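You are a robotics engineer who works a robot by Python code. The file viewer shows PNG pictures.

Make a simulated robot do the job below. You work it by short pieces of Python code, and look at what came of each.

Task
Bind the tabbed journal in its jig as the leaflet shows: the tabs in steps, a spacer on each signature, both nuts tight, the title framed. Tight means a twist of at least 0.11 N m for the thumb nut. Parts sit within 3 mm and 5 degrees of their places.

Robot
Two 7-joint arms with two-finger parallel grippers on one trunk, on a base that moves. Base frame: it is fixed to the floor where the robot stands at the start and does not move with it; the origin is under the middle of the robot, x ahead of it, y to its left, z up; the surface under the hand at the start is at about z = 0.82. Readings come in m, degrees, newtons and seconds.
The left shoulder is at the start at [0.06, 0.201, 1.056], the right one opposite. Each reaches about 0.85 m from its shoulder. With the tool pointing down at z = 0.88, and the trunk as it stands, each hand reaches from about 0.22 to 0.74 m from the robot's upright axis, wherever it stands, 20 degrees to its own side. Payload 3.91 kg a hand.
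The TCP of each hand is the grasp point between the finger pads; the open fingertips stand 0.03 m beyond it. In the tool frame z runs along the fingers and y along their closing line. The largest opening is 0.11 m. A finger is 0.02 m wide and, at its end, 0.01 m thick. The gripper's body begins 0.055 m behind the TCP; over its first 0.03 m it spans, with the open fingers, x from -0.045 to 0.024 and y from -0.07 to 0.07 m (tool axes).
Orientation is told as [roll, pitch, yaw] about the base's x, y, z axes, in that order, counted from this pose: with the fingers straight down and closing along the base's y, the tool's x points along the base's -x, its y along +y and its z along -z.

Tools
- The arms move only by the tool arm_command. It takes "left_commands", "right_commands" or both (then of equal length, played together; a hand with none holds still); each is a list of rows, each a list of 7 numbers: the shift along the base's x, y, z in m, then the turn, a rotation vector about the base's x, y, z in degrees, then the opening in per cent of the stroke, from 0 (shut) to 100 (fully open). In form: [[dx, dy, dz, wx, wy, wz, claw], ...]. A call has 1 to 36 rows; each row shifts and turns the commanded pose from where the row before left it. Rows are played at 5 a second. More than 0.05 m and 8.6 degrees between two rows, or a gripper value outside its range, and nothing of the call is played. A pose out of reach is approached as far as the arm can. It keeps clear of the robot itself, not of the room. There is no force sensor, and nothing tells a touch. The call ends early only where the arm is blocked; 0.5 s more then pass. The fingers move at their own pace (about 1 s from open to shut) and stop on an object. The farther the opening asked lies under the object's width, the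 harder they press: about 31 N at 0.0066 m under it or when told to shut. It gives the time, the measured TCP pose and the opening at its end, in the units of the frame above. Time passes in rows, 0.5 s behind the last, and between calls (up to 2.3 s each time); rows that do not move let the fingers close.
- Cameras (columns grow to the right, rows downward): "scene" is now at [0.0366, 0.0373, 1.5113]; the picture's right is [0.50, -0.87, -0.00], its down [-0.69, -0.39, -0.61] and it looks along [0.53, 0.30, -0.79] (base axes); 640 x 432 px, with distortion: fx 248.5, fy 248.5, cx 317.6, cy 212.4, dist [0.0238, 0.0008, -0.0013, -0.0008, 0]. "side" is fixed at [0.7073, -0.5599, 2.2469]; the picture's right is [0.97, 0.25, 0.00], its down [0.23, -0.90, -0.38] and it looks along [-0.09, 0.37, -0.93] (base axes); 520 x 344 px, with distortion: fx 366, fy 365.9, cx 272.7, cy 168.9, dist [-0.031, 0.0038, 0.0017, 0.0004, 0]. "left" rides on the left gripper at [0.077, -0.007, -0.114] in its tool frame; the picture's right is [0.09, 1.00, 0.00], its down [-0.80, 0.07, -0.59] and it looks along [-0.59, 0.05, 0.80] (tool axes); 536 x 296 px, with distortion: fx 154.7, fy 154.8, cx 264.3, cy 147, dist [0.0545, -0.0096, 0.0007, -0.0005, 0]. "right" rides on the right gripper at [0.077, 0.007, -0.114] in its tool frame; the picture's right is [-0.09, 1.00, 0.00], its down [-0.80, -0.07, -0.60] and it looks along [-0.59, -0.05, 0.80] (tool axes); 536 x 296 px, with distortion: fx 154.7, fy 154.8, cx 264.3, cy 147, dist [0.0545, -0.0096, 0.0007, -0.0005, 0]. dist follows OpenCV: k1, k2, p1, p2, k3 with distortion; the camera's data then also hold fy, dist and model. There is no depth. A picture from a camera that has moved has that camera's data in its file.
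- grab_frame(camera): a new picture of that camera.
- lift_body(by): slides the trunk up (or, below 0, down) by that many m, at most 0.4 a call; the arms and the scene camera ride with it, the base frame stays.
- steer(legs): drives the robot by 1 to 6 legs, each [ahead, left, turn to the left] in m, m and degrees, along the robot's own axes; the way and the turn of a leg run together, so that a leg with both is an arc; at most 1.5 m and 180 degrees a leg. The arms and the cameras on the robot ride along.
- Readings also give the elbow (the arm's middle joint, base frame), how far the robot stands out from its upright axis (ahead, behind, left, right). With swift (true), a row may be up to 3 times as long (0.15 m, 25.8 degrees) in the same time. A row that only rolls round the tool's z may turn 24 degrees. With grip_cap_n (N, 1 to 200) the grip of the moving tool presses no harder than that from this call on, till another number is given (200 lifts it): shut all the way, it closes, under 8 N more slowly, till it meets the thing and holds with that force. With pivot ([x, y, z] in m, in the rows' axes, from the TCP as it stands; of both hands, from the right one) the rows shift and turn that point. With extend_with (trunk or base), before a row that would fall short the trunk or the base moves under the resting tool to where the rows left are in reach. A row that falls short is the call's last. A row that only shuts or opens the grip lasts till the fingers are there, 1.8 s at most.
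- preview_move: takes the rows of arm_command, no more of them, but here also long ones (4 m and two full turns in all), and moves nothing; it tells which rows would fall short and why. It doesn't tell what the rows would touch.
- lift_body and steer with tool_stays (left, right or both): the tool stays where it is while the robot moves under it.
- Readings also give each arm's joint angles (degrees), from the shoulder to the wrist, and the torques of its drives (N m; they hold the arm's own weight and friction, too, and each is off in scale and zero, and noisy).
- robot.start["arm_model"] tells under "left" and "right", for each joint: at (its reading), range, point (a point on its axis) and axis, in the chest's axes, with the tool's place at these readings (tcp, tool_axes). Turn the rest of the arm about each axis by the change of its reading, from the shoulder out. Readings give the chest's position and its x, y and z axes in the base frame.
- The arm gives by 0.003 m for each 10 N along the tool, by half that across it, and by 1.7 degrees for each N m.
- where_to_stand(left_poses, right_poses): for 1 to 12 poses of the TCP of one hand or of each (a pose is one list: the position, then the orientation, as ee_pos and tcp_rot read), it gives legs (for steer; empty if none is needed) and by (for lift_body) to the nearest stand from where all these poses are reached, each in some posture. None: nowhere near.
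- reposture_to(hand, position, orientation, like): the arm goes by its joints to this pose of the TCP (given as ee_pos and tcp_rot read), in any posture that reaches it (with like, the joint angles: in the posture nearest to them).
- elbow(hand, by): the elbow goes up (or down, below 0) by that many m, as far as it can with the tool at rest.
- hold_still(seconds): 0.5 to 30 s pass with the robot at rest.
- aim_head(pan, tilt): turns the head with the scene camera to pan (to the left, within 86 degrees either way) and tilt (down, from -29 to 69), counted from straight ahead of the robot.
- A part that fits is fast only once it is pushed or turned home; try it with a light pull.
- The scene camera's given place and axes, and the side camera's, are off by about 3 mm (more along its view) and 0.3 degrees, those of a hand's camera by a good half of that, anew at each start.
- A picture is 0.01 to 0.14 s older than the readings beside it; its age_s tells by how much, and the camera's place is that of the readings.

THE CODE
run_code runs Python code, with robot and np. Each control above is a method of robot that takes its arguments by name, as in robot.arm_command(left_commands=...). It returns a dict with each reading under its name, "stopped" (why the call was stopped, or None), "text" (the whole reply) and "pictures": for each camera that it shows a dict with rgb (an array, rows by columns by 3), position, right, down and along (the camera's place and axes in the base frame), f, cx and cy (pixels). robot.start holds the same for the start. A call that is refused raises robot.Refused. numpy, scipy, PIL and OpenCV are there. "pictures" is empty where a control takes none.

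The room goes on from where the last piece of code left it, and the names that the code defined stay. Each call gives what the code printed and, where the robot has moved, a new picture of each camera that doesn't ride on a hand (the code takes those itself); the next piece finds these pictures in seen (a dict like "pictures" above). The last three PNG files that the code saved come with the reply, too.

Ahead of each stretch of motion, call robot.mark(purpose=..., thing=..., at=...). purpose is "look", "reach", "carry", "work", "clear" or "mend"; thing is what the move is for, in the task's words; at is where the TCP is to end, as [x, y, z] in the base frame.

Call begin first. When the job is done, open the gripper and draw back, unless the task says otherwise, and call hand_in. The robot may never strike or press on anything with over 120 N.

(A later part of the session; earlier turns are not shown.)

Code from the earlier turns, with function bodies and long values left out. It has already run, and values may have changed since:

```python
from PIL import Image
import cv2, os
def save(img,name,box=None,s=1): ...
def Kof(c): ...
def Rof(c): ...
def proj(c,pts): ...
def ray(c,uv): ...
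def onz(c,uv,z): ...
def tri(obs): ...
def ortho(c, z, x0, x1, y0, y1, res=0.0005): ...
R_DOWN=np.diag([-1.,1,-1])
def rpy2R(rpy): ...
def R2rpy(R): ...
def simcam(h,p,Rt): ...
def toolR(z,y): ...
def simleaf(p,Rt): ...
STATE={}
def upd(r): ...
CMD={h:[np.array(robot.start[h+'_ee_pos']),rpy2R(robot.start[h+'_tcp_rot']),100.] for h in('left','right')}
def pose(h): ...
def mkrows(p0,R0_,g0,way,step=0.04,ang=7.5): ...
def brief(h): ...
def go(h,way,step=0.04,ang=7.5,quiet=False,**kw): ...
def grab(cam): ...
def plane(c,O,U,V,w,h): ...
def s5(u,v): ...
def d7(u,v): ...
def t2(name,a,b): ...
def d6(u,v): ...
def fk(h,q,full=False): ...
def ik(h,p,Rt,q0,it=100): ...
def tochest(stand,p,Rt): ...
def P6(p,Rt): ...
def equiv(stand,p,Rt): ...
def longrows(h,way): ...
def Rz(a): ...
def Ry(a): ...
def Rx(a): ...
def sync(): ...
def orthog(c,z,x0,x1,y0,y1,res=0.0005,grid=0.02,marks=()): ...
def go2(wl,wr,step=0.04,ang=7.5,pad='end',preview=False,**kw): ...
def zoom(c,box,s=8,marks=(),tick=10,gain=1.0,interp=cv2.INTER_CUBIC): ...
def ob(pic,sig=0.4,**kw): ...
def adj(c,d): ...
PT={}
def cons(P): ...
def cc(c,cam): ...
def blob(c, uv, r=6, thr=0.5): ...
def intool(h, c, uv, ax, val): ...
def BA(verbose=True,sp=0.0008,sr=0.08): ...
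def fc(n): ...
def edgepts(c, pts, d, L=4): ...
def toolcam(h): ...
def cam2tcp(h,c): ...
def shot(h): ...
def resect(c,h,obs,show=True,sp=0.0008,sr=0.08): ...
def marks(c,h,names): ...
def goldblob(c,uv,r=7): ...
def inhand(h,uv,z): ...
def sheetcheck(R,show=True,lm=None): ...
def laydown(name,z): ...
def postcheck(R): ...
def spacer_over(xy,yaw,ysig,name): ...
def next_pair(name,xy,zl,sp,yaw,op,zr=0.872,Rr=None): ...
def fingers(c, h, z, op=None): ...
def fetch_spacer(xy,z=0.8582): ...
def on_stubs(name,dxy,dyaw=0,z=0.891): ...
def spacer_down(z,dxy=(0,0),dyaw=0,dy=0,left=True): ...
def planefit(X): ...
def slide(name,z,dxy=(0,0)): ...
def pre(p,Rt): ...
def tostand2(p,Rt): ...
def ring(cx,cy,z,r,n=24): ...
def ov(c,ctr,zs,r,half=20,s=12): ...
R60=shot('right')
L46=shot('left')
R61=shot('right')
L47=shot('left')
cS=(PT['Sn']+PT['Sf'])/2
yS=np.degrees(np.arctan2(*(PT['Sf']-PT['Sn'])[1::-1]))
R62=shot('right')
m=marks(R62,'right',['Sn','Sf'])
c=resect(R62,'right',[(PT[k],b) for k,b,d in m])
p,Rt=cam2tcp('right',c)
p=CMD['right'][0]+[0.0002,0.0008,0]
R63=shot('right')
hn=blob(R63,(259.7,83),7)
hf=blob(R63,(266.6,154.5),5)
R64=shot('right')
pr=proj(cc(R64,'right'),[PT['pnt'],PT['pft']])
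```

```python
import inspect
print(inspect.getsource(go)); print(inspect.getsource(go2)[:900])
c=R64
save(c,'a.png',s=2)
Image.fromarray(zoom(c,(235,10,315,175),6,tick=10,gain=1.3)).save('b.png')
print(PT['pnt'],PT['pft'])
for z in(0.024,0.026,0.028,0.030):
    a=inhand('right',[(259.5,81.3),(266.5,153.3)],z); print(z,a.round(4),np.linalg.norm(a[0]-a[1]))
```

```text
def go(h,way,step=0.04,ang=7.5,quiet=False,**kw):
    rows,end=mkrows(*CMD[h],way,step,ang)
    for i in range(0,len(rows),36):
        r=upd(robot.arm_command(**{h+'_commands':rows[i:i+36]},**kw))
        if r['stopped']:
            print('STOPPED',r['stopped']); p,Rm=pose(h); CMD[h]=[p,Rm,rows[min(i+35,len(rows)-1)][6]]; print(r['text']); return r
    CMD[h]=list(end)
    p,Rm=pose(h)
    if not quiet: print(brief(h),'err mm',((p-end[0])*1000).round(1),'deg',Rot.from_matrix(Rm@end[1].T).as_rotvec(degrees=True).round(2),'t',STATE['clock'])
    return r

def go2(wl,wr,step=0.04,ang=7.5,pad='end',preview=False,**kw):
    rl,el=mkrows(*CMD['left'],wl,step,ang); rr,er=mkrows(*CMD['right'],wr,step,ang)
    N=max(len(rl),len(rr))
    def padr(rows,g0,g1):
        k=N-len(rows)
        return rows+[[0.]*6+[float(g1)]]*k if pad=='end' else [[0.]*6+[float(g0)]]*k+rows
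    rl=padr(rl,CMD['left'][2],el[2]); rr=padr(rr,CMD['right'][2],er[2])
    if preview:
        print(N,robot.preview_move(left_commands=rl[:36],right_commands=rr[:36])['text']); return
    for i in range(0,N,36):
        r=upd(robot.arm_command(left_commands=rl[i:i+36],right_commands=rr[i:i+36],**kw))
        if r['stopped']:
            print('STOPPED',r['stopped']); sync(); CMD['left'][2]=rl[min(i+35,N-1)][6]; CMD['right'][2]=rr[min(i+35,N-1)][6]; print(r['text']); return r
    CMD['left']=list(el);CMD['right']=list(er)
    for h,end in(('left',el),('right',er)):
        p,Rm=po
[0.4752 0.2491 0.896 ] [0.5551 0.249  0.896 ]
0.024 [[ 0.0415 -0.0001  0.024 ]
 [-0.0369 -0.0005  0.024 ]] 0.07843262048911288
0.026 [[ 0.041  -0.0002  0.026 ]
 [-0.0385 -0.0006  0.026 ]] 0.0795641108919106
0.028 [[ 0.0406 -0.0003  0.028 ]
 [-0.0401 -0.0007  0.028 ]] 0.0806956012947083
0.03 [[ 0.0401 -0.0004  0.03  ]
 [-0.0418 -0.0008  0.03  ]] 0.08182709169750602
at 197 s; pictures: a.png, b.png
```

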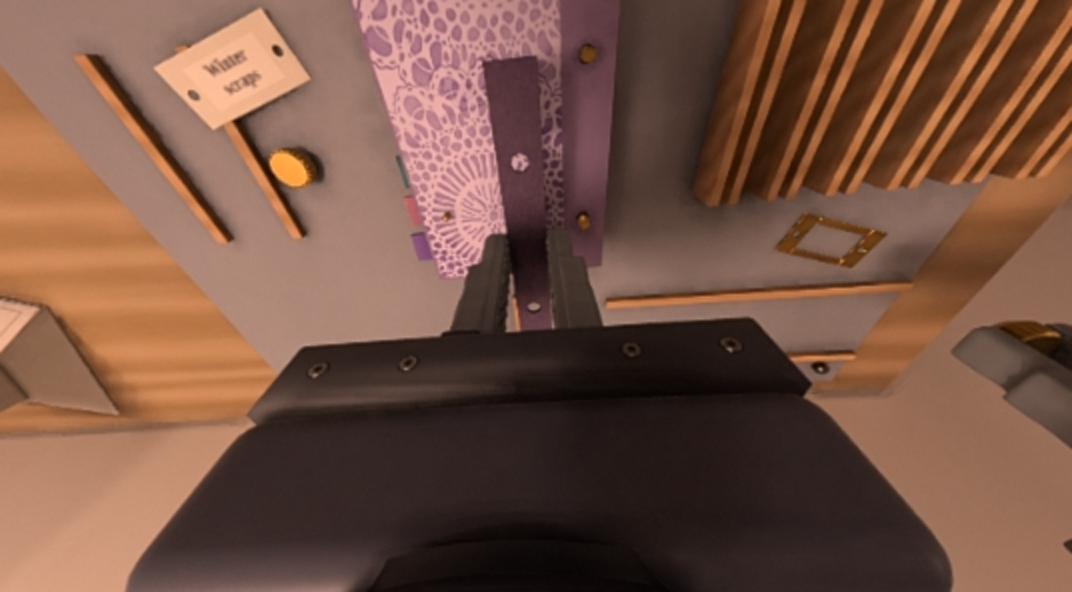

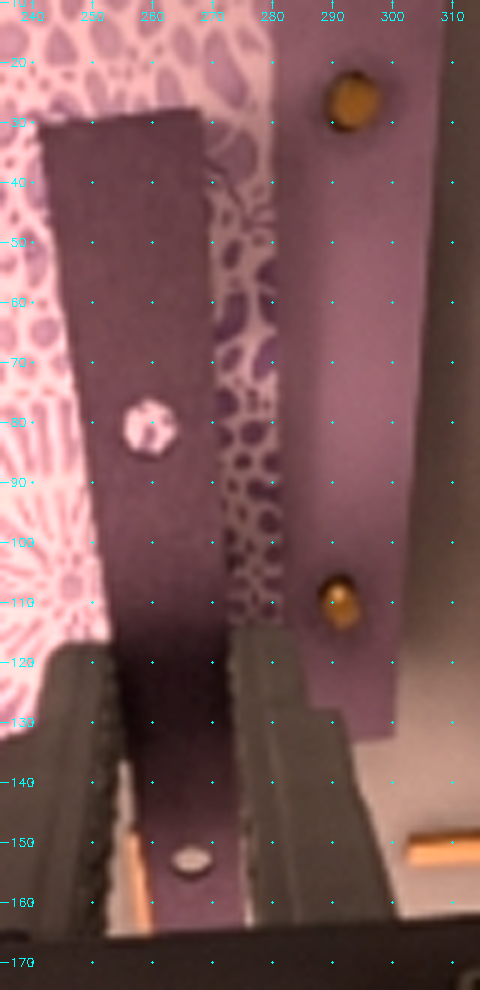

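```python
c=R64
hn,_=blob(c,(259.6,81),7); hf,_=blob(c,(266.4,153),5); print(hn,hf)
Image.fromarray(np.hstack([zoom(c,(280,12,308,40),14,gain=1.4,tick=5),zoom(c,(278,98,306,126),14,gain=1.4,tick=5),zoom(c,(246,67,274,95),14,gain=1.2,tick=5,marks=[hn]),zoom(c,(252,139,280,167),14,gain=1.4,tick=5,marks=[hf])])).save('a.png')
c1=resect(c,'right',[(PT['pnt'],(294.2,26.3)),(PT['pft'],(291.7,112.6))])
p,Rt=cam2tcp('right',c1); print(p,R2rpy(Rt))
from scipy.optimize import brentq
zz=brentq(lambda z:np.linalg.norm(np.diff(inhand('right',[hn,hf],z),axis=0))-0.08,0.02,0.035); a=inhand('right',[hn,hf],zz); print(zz,a)
W=p+a@Rt.T; print(W)
d=W[1]-W[0]; print('yaw',np.degrees(np.arctan2(d[1],d[0])),'shift',(PT['pnt']+PT['pft'])/2-W.mean(0))
```

```text
[259.3693  80.6422] [266.568  152.7402]
resect 2 [-0.4  1.   1.4] [ 0.03  0.02 -0.01] res [0.2 0.2]
[0.5497 0.2165 0.9559] [-0.1533  0.0263  0.4028]
0.027305007698387482 [[ 0.0413 -0.0003  0.0273]
 [-0.0387 -0.0005  0.0273]]
[[0.5085 0.2159 0.9286]
 [0.5885 0.2162 0.9286]]
yaw 0.2641740403663997 shift [-0.0333  0.033  -0.0326]
at 197 s; pictures: a.png
```

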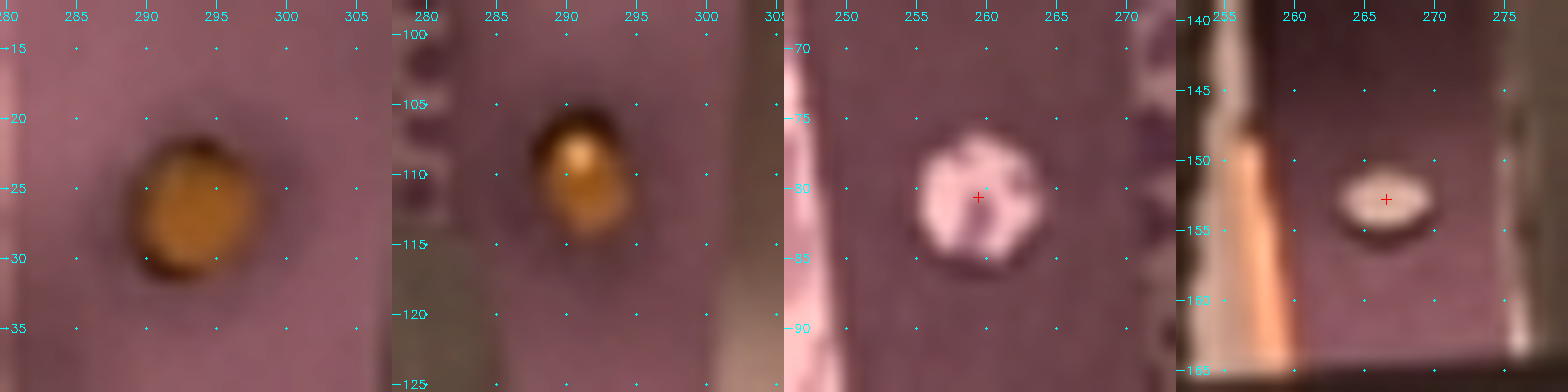

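```python
robot.mark(purpose="carry",thing="spine strip",at=[0.5165,0.2495,0.915])
go('right',[([0.5167,0.2508,0.936],Rz(-0.3)@R_DOWN,None),([0.5167,0.2508,0.9275],None,None)])
R65=shot('right'); c=R65
Image.fromarray(np.hstack([zoom(c,(240,62,280,102),14,gain=1.4,tick=5),zoom(c,(246,133,286,173),14,gain=1.4,tick=5)])).save('a.png')
save(c,'b.png',s=2)
print(proj(cc(c,'right'),[PT['pnt'],PT['pft']]))
```

```text
right [0.5154 0.249  0.9274] rot [-0.2, -0.1, -0.2] op 0.0187 q [-25.3, 38.9, 6.2, 105.3, -28.1, 50.1, 51.4] tq [-4.16, -12.47, 2.24, -4.5, 0.01, -0.04, -0.02] err mm [-1.3 -1.8 -0.1] deg [-0.2 -0.1  0.1] t 197.8
[[260.1419  80.3055]
 [267.3234 151.2832]]
at 198 s; pictures: scene, side, a.png, b.png
```

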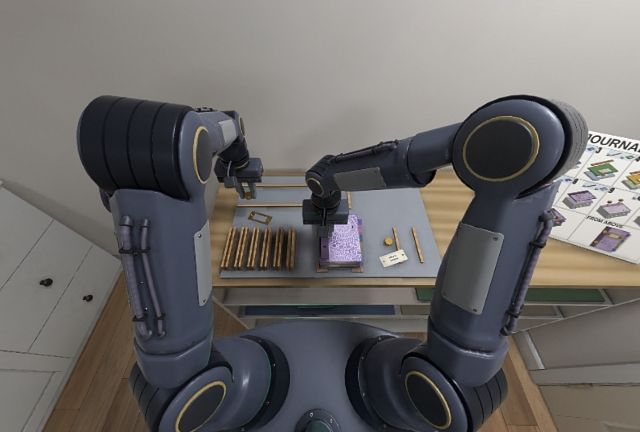

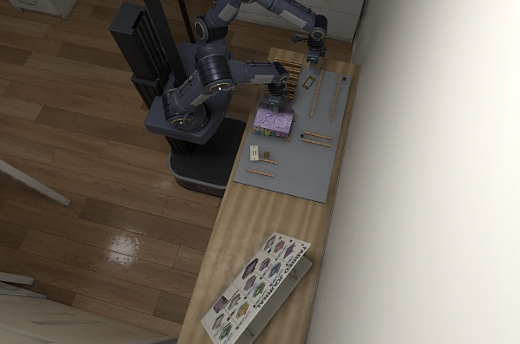

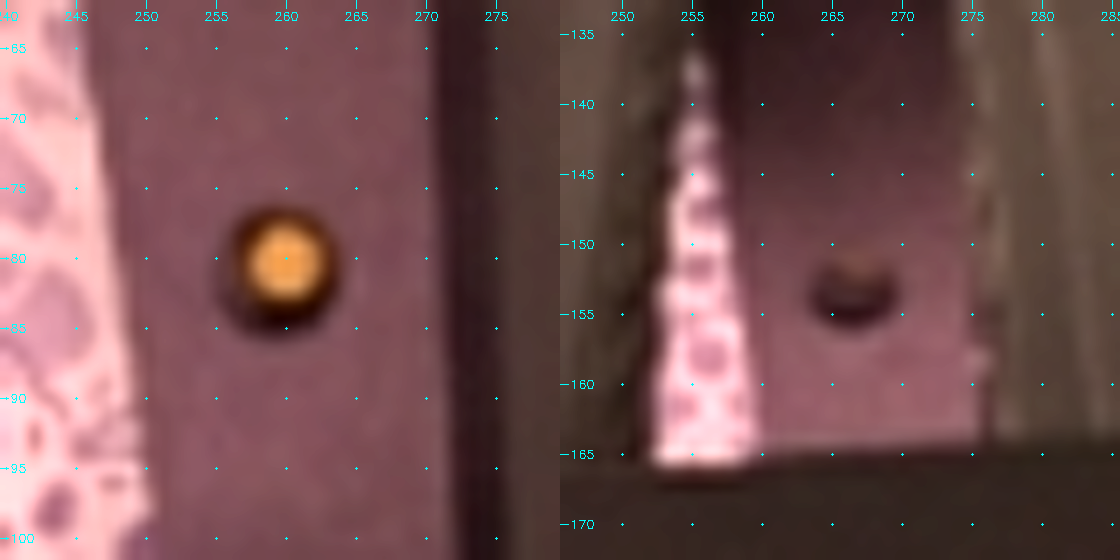

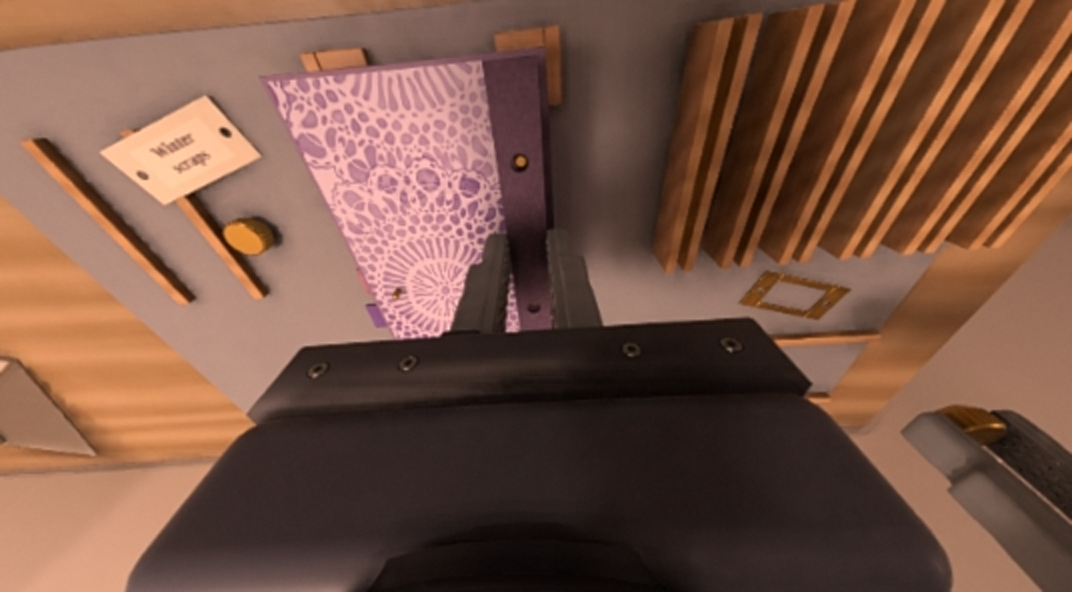

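```python
go('right',[([0.5172,0.2512,0.9215],None,None,2)])
R66=shot('right'); c=R66
Image.fromarray(np.hstack([zoom(c,(245,66,275,96),18,gain=1.4,tick=5),zoom(c,(251,138,281,168),18,gain=1.8,tick=5)])).save('a.png')
t=toolcam('right'); print(proj(t,[[0.0413,-0.0003,0.0260],[-0.0387,-0.0005,0.0260]]))
```

```text
right [0.5172 0.2488 0.9224] rot [-0.2, 0.0, -0.2] op 0.0187 q [-25.2, 39.7, 6.0, 105.3, -28.4, 49.4, 51.6] tq [-5.04, -12.43, 2.1, -4.38, -0.06, -0.04, 0.06] err mm [ 0.  -2.4  0.9] deg [-0.2  0.   0.1] t 198.5
[[259.3125  80.9905]
 [266.5628 153.4141]]
at 199 s; pictures: scene, side, a.png
```

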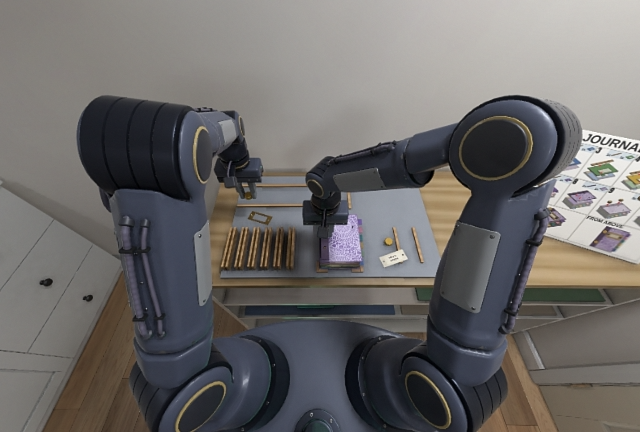

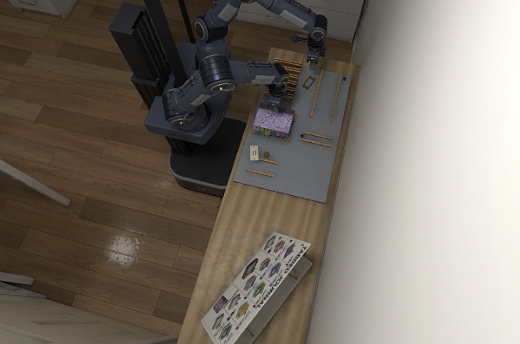

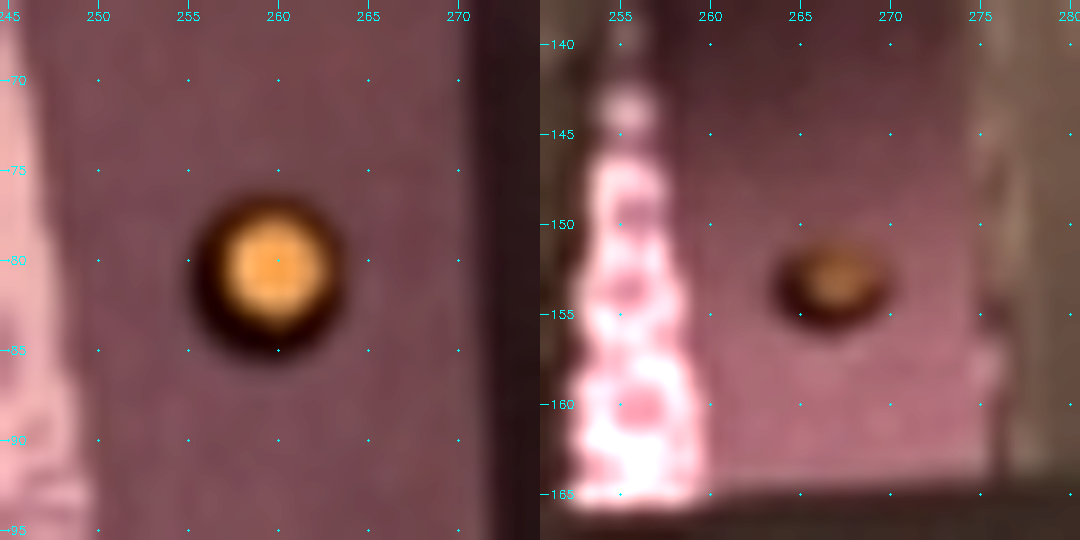

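```python
go('right',[([0.5170,0.2516,0.9205],None,None,1),([0.5170,0.2516,0.9148],None,None,2)])
R67=shot('right'); c=R67
Image.fromarray(np.hstack([zoom(c,(245,66,275,96),18,gain=1.4,tick=5),zoom(c,(251,138,281,168),18,gain=1.8,tick=5)])).save('a.png')
save(c,'b.png',s=2)
```

```text
right [0.5165 0.2508 0.9162] rot [-0.2, -0.1, -0.2] op 0.0187 q [-25.3, 40.6, 5.6, 105.4, -28.8, 48.3, 51.9] tq [-4.77, -11.98, 2.07, -4.45, -0.09, -0.12, 0.03] err mm [-0.5 -0.8  1.4] deg [-0.2 -0.1  0.1] t 199.5
at 200 s; pictures: scene, side, a.png, b.png
```

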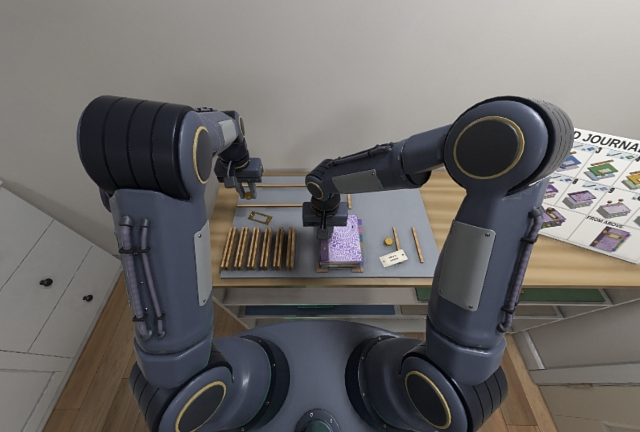

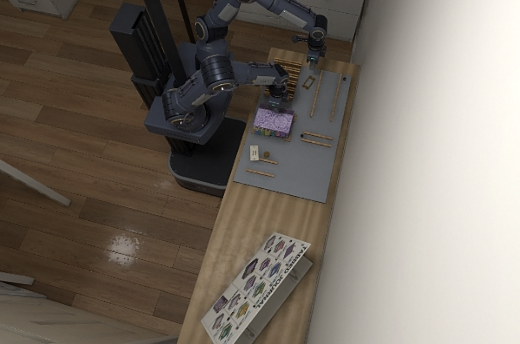

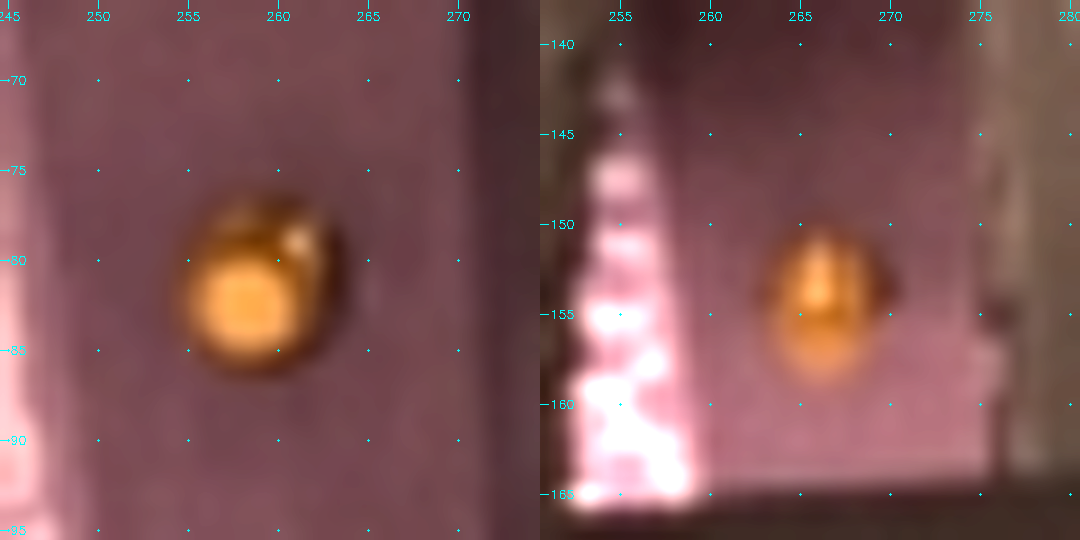

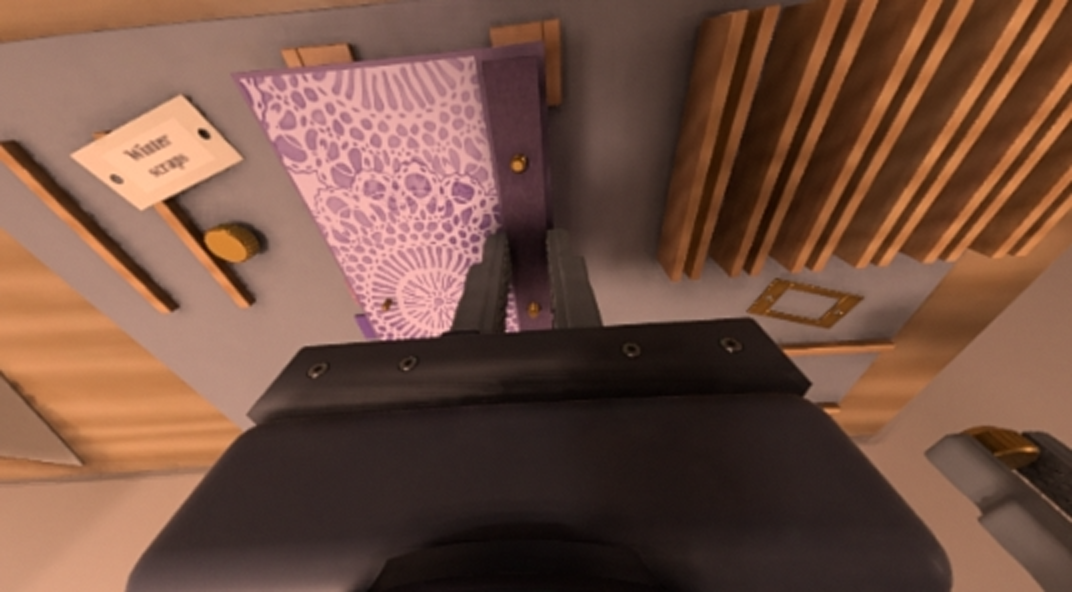

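```python
go('right',[([0.5169,0.2511,0.9135],None,None,1)])
robot.mark(purpose="clear",thing="spine strip",at=[0.517,0.245,0.945])
go('right',[(None,None,26,1),([0.5169,0.2511,0.935],None,None,1),([0.519,0.235,0.950],None,30,1)])
R68=shot('right'); c=R68
save(c,'b.png',s=2)
Image.fromarray(zoom(c,(230,20,320,170),7,gain=1.5,tick=10)).save('a.png')
```

```text
right [0.5164 0.2498 0.9136] rot [-0.2, -0.1, -0.2] op 0.0187 q [-25.2, 40.6, 5.6, 105.6, -28.8, 48.1, 51.8] tq [-4.28, -12.51, 2.21, -4.02, -0.05, -0.02, -0.02] err mm [-0.5 -1.3  0.1] deg [-0.2 -0.1  0.1] t 200.0
right [0.5185 0.233  0.9514] rot [-0.2, 0.0, -0.1] op 0.0329 q [-23.8, 35.2, 6.7, 104.9, -26.7, 53.6, 48.2] tq [-4.78, -11.39, 2.29, -5.01, 0.0, 0.1, 0.06] err mm [-0.5 -2.   1.4] deg [-0.2  0.   0.2] t 201.7
at 202 s; pictures: scene, side, b.png, a.png
```

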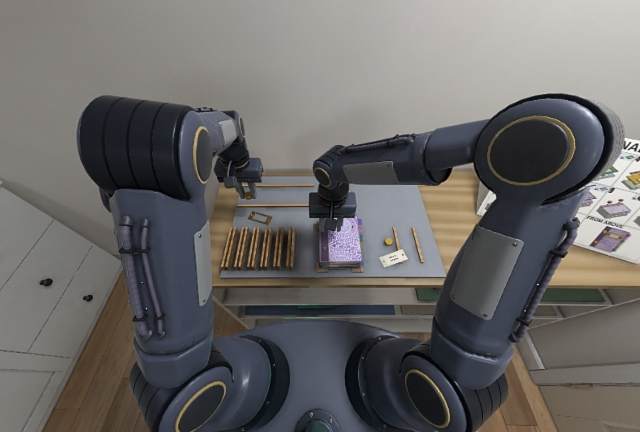

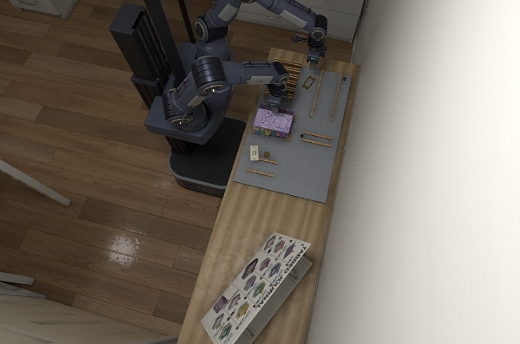

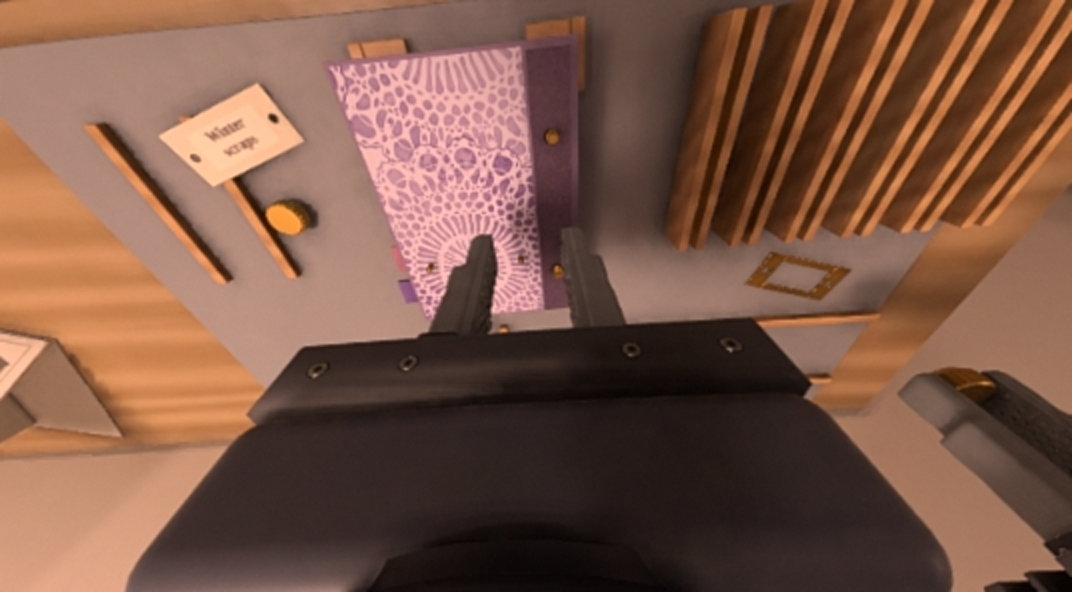

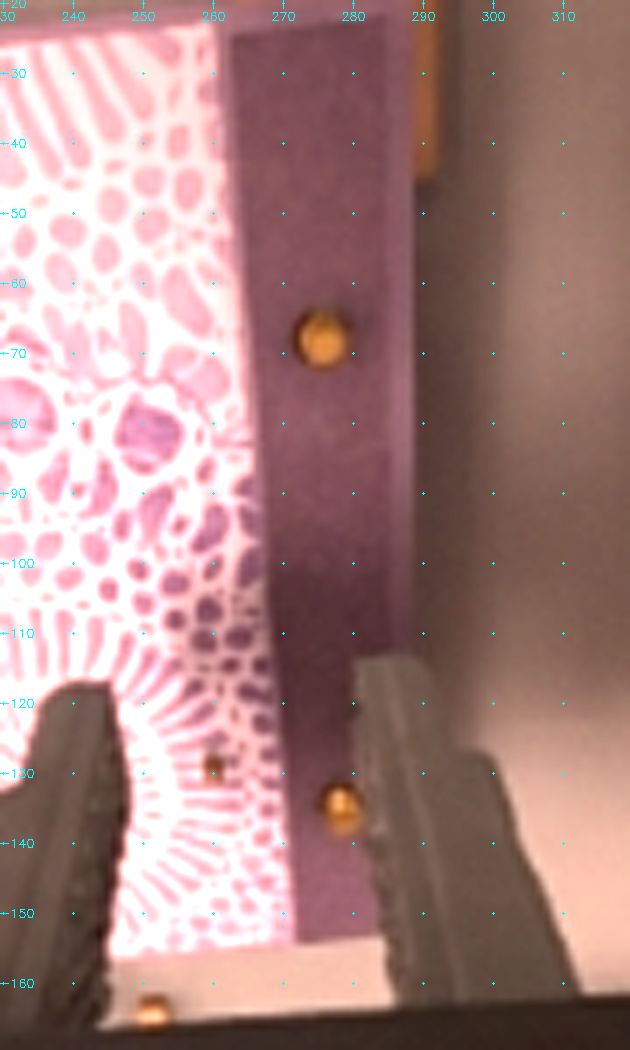

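```python
L60=shot('left')
save(L60,'a.png',s=2)
Image.fromarray(zoom(L60,(235,100,295,160),14,gain=1.4,tick=5)).save('b.png')
Image.fromarray(np.hstack([zoom(R68,(250,119,270,139),16,tick=5),zoom(R68,(205,124,225,144),16,tick=5),zoom(R67,(184,142,204,162),16,tick=5),zoom(R64,(214,98,234,118),16,tick=5),zoom(R61,(280,98,300,118),16,tick=5)])).save('c.png')
print(STATE["left joints allow a turn about the tool's z of"],STATE["right joints allow a turn about the tool's z of"])
print(list(PT.keys()))
```

```text
[190.0, -220.0] [190.0, -250.0]
['An', 'Af', 'Bn', 'Cn', 'Cf', 'Sn', 'Sf', 'Dn', 'Df', 'Bf', 'El', 'Er', 'CovN', 'CovF', 'Fr', 'Fl', 'cardR', 'nutR', 'pfb', 'pft', 'yelTF', 'jFL', 'jFR', 'covNL', 'covNR', 'pnb', 'pnt', 'greTN', 'teaTN', 'purTN', 'bluTN', 'pinTN', 'yelTN', 'greTF', 'teaTF', 'bluTF', 'pinTF', 'bluBN', 'yelBN', 'matNL', 'jNR', 'cardL', 'cA', 'cB', 'cC', 'cD', 'Enl', 'Efl', 'Enr', 'Efr', 'frL', 'frR', 'fA', 'fB', 'fC', 'fD', 'nutL', 'capL', 'stLm', 'stRm', 'covFR', 'capR', 'stRb', 'stRt', 'covFL']
at 202 s; pictures: a.png, b.png, c.png
```

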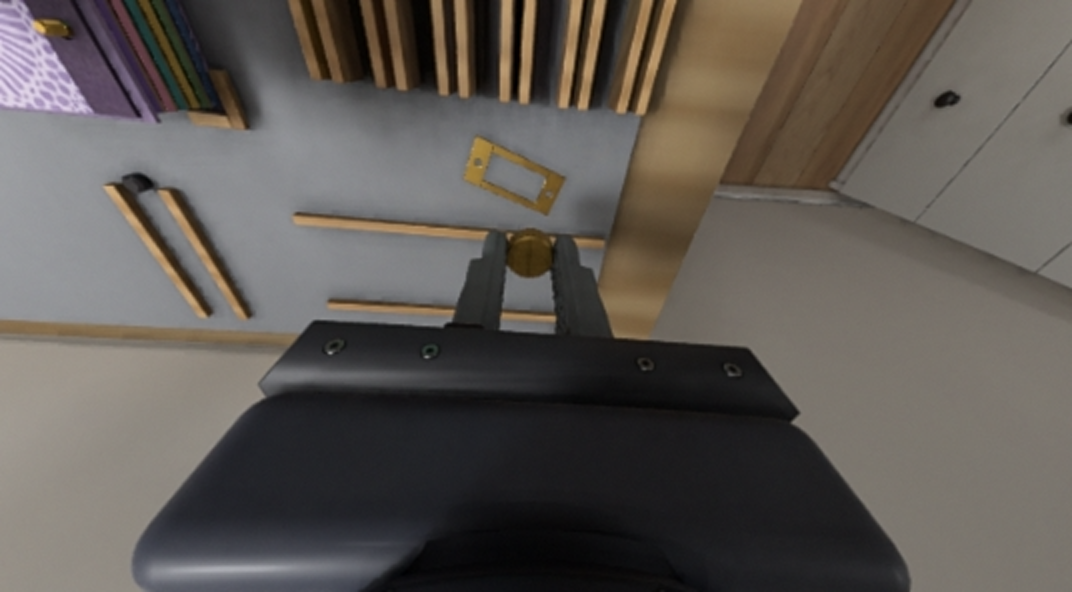

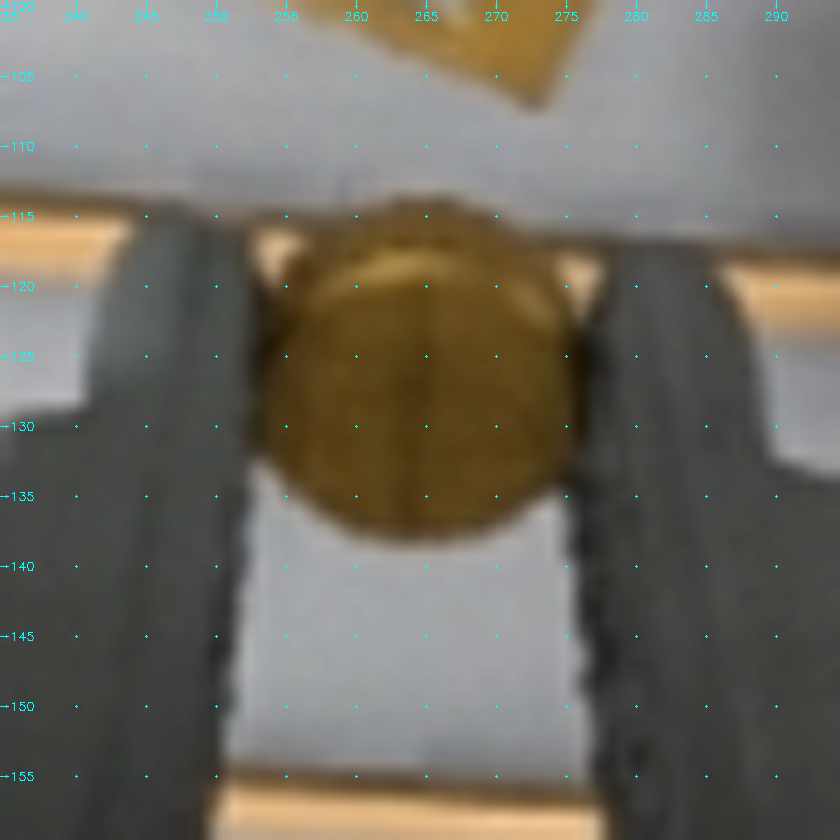

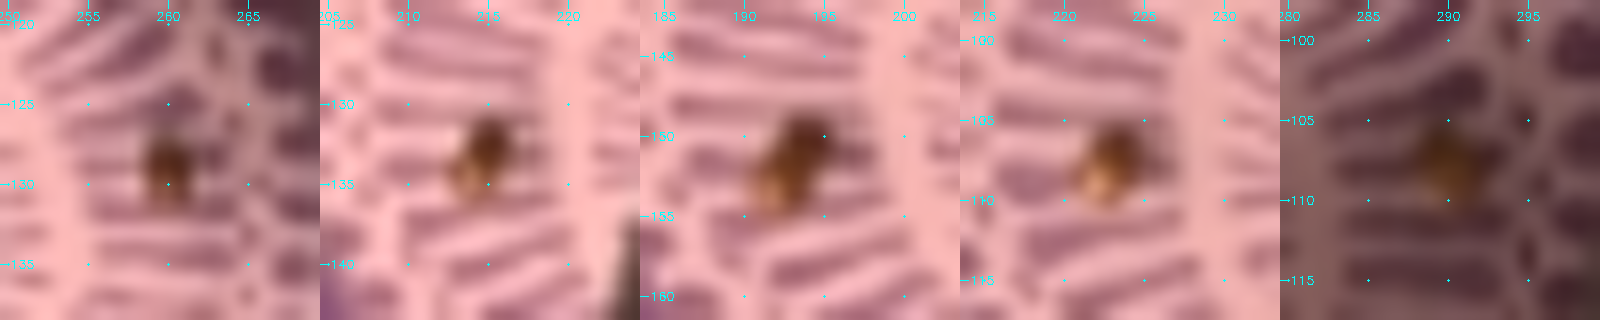

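```python
c68=resect(R68,'right',[(PT['pnt'],(275.6,68.8)),(PT['pft'],(278.4,136.6),0.5)]+[(PT[k],b) for k,b,d in marks(R68,'right',['cardL','cardR','frL','frR'])])
c67=resect(R67,'right',[(PT['pnt'],(258.4,82.3)),(PT['pft'],(266.2,156.6),0.5)]+[(PT[k],b) for k,b,d in marks(R67,'right',['cardL','cardR','frL','frR'])])
c64=resect(R64,'right',[(PT['pnt'],(294.2,26.3)),(PT['pft'],(291.7,112.6))]+[(PT[k],b) for k,b,d in marks(R64,'right',['cardL','cardR','frL','frR'])])
for z in(0.888,0.889,0.890):
    print(z,onz(c68,[(260,129.4),(214.4,133.5)],z).round(4),onz(c67,[(193.0,151.9)],z).round(4),onz(c64,[(222.7,107.7)],z).round(4))
print('base',onz(c67,[(194.0,150.2)],0.8848),'top',[onz(c67,[(192.2,153.5)],z).round(4) for z in(0.892,0.894)])
t=toolcam('left')
a=ov(t|{'rgb':L60['rgb']},(0,0),(0.0195,0.0295,0.0335),0.012,half=20,s=20); Image.fromarray(a).save('a.png')
```

```text
resect 6 [1.1 0.3 0.4] [-0.04  0.02 -0.04] res [0.4 1.  0.2 0.2 0.1 0.2]
resect 6 [-0.3  0.1  0.1] [-0.05  0.06 -0.04] res [0.4 0.5 0.3 0.1 0.1 0.5]
resect 5 [-0.4  1.2  0.8] [0.   0.08 0.01] res [0.5 0.1 0.2 0.  0.2]
0.888 [[0.5455 0.2257 0.888 ]
 [0.5465 0.1646 0.888 ]] [[0.5464 0.1645 0.888 ]] [[0.5458 0.1651 0.888 ]]
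0.889 [[0.5449 0.2258 0.889 ]
 [0.5459 0.1651 0.889 ]] [[0.5456 0.1652 0.889 ]] [[0.5454 0.1654 0.889 ]]
0.89 [[0.5443 0.2259 0.89  ]
 [0.5453 0.1655 0.89  ]] [[0.5449 0.1658 0.89  ]] [[0.545  0.1657 0.89  ]]
base [[0.5464 0.1645 0.8848]] top [array([[0.5456, 0.1654, 0.892 ]]), array([[0.5441, 0.1667, 0.894 ]])]
at 202 s; pictures: a.png
```

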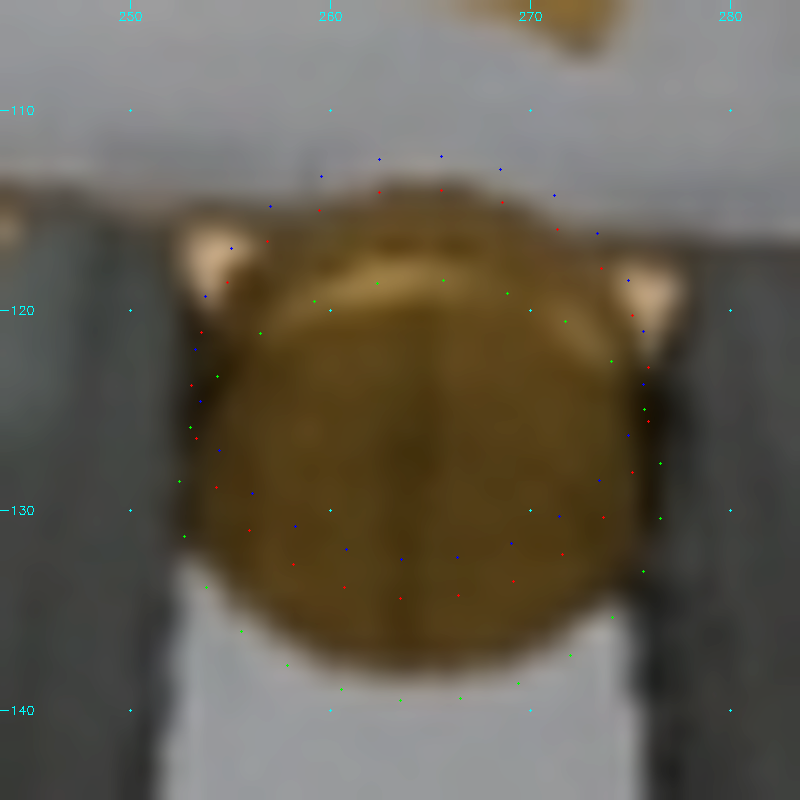

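```python
wl=[([0.50,0.30,0.975],Rz(105)@R_DOWN,None),([0.4755,0.2495,0.965],Rz(140)@R_DOWN,None)]
wr=[([0.521,0.10,0.945],Rz(18)@R_DOWN,32),([0.522,0.054,0.905],Rz(28)@R_DOWN,32)]
go2(wl,wr,preview=True)
c=simcam('right',np.array([0.522,0.054,0.905]),Rz(28)@R_DOWN); print(proj(c,[PT['pnt'],PT['pft'],PT['nutR'],PT['pnt']+[0,0,0.04]]))
c=simcam('left',np.array([0.4755,0.2495,0.965]),Rz(140)@R_DOWN); print(proj(c,[PT['pnt'],PT['pft'],[0.545,0.2256,0.889],[0.5455,0.1654,0.889]]))
c=simcam('left',np.array([0.4755,0.2495,0.928]),Rz(140)@R_DOWN); print(proj(c,[PT['pnt'],PT['pft'],[0.545,0.2256,0.889],[0.5455,0.1654,0.889]]))
```

```text
19 every row is in reach
[[461.5511 161.8142]
 [392.7765 203.9753]
 [263.0057 111.4075]
 [513.0946 195.7743]]
[[264.7414 109.1144]
 [217.8172  44.1422]
 [243.9662  37.583 ]
 [298.8912 -14.9948]]
[[264.8243 123.2485]
 [206.6567  47.6475]
 [239.2195  39.5715]
 [308.8338 -27.647 ]]
at 202 s; pictures: scene, side
```

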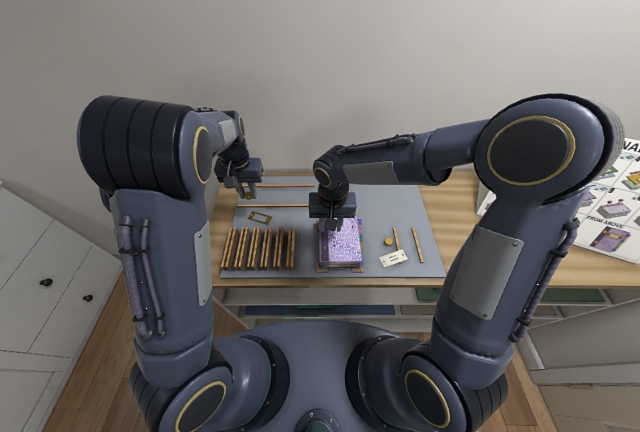

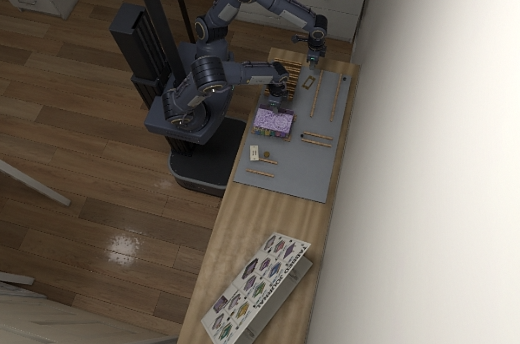

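```python
robot.mark(purpose="carry",thing="thumb nut",at=[0.4751,0.249,0.93])
go2(wl,wr)
L61=shot('left'); R69=shot('right')
save(L61,'a.png',s=2); save(R69,'b.png',s=2)
Image.fromarray(np.hstack([zoom(L61,(240,95,290,145),12,gain=1.4,tick=5),zoom(R69,(440,130,536,226),6,gain=1.3)[:600].repeat(1,0) if False else cv2.resize(zoom(R69,(436,130,536,230),6,gain=1.3),(600,600))])).save('c.png')
print(STATE["left joints allow a turn about the tool's z of"])
```

```text
left [0.4762 0.2491 0.9638] rot [0.0, -0.4, 139.6] op 0.0232 q [-87.2, 67.3, -76.2, 105.8, 49.5, 68.5, 134.5] tq [-1.71, -10.09, -6.59, -3.72, 0.02, -0.09, -0.1] err mm [ 0.7 -0.4 -1.2] deg [ 0.26  0.31 -0.4 ] t 206.6
right [0.5218 0.0523 0.9051] rot [-0.1, 0.0, 28.1] op 0.0349 q [3.3, 27.3, 5.3, 114.2, -33.6, 44.1, -1.3] tq [-4.45, -10.71, 2.29, -4.09, 0.05, 0.09, 0.03] err mm [-0.2 -1.7  0.1] deg [-0.09 -0.05  0.1 ] t 206.6
[360.0, -50.0]
at 207 s; pictures: scene, side, a.png, b.png, c.png
```

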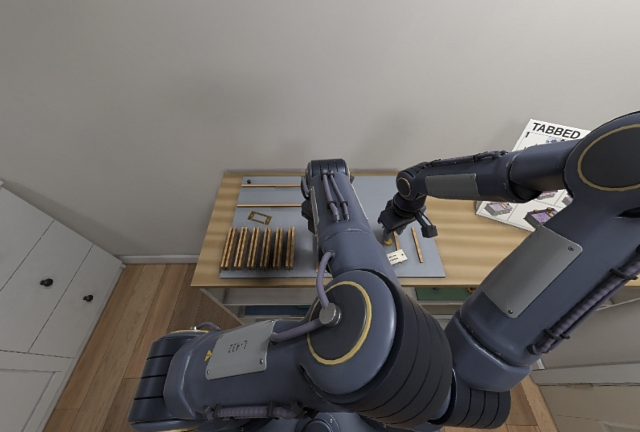

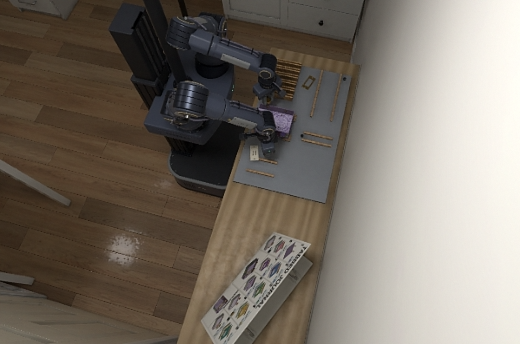

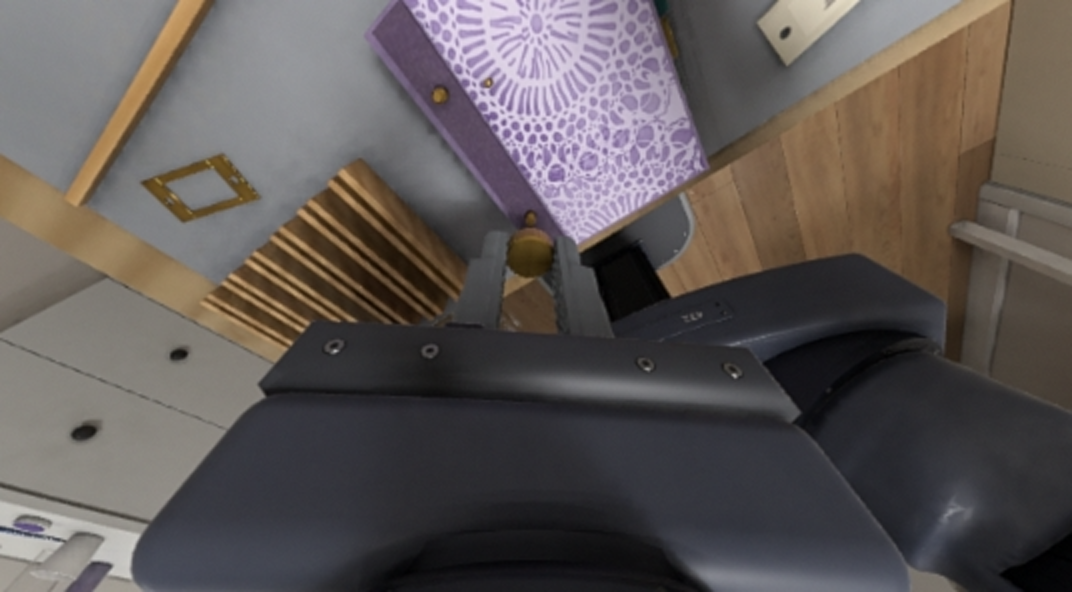

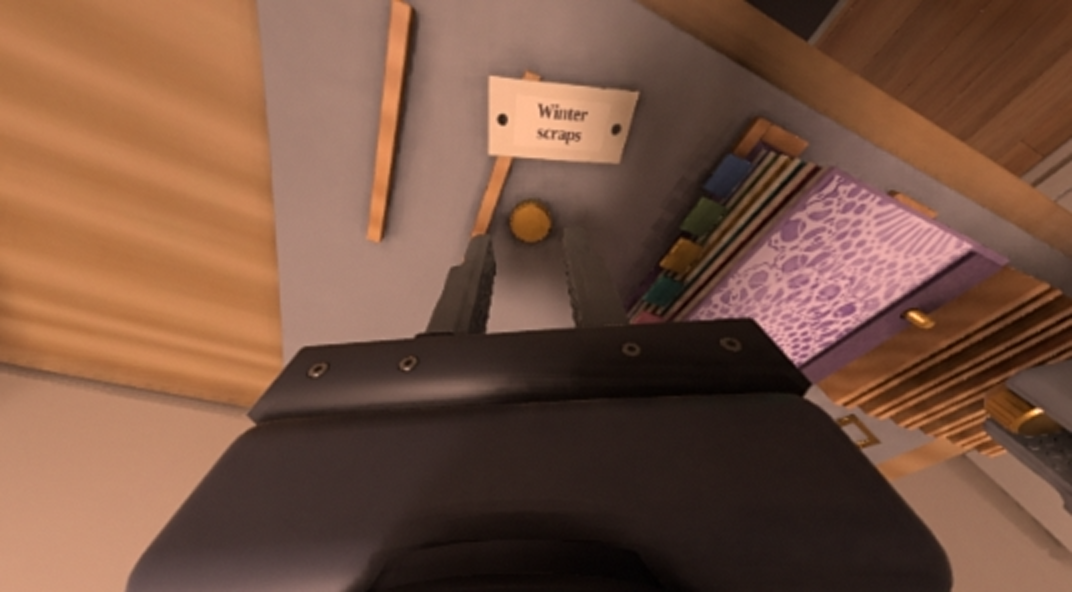

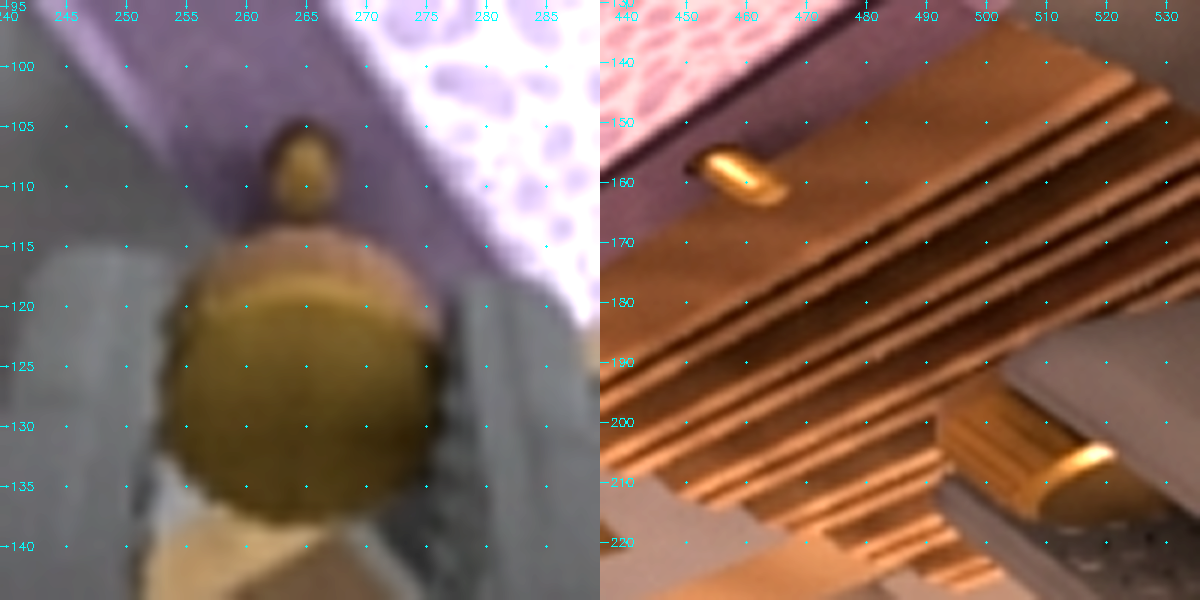

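```python
PT['stS']=np.array([0.545,0.2256,0.889]); PT['stO']=np.array([0.5455,0.1654,0.889])
cl=cc(L61,'left'); cr=cc(R69,'right')
print(proj(cl,[PT['pnt'],PT['pft'],PT['stS']]), proj(cr,[PT['pnt']]))
Image.fromarray(np.hstack([ov(cl,PT['pnt'],(0.896,0.887),0.003,half=10,s=24),ov(cl,PT['pft'],(0.896,0.887),0.003,half=10,s=24),ov(cr,PT['pnt'],(0.896,0.887),0.003,half=10,s=24)])).save('a.png')
p,Rt=cam2tcp('left',cl); nt=p+Rt@[0.0007,0,0.0195]; print(p,nt)
Image.fromarray(ov(cr,nt,(nt[2],nt[2]-0.010),0.012,half=26,s=16)).save('b.png')
print(marks(L61,'left',['cardL','cardR','frL','frR']),marks(R69,'right',['cardL','cardR','frL','frR','nutR']))
```

```text
[[264.7151 110.0824]
 [217.4183  46.5107]
 [243.3054  39.5797]] [[462.5692 161.7569]]
[0.4764 0.2486 0.9648] [0.4768 0.2482 0.9453]
[('cardL', array([392.1461,  16.1473]), np.float64(5.067247525579587)), ('frL', array([83.1338, 99.8892]), np.float64(7.6252610365966556)), ('frR', array([116.7696,  89.2249]), np.float64(3.08446572689375))] [('cardL', array([307.6996,  64.2449]), np.float64(4.831430946087434)), ('cardR', array([250.7052,  59.3339]), np.float64(5.211760126964479)), ('nutR', array([264.1067, 110.5357]), np.float64(9.704862623719643))]
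at 207 s; pictures: a.png, b.png
```

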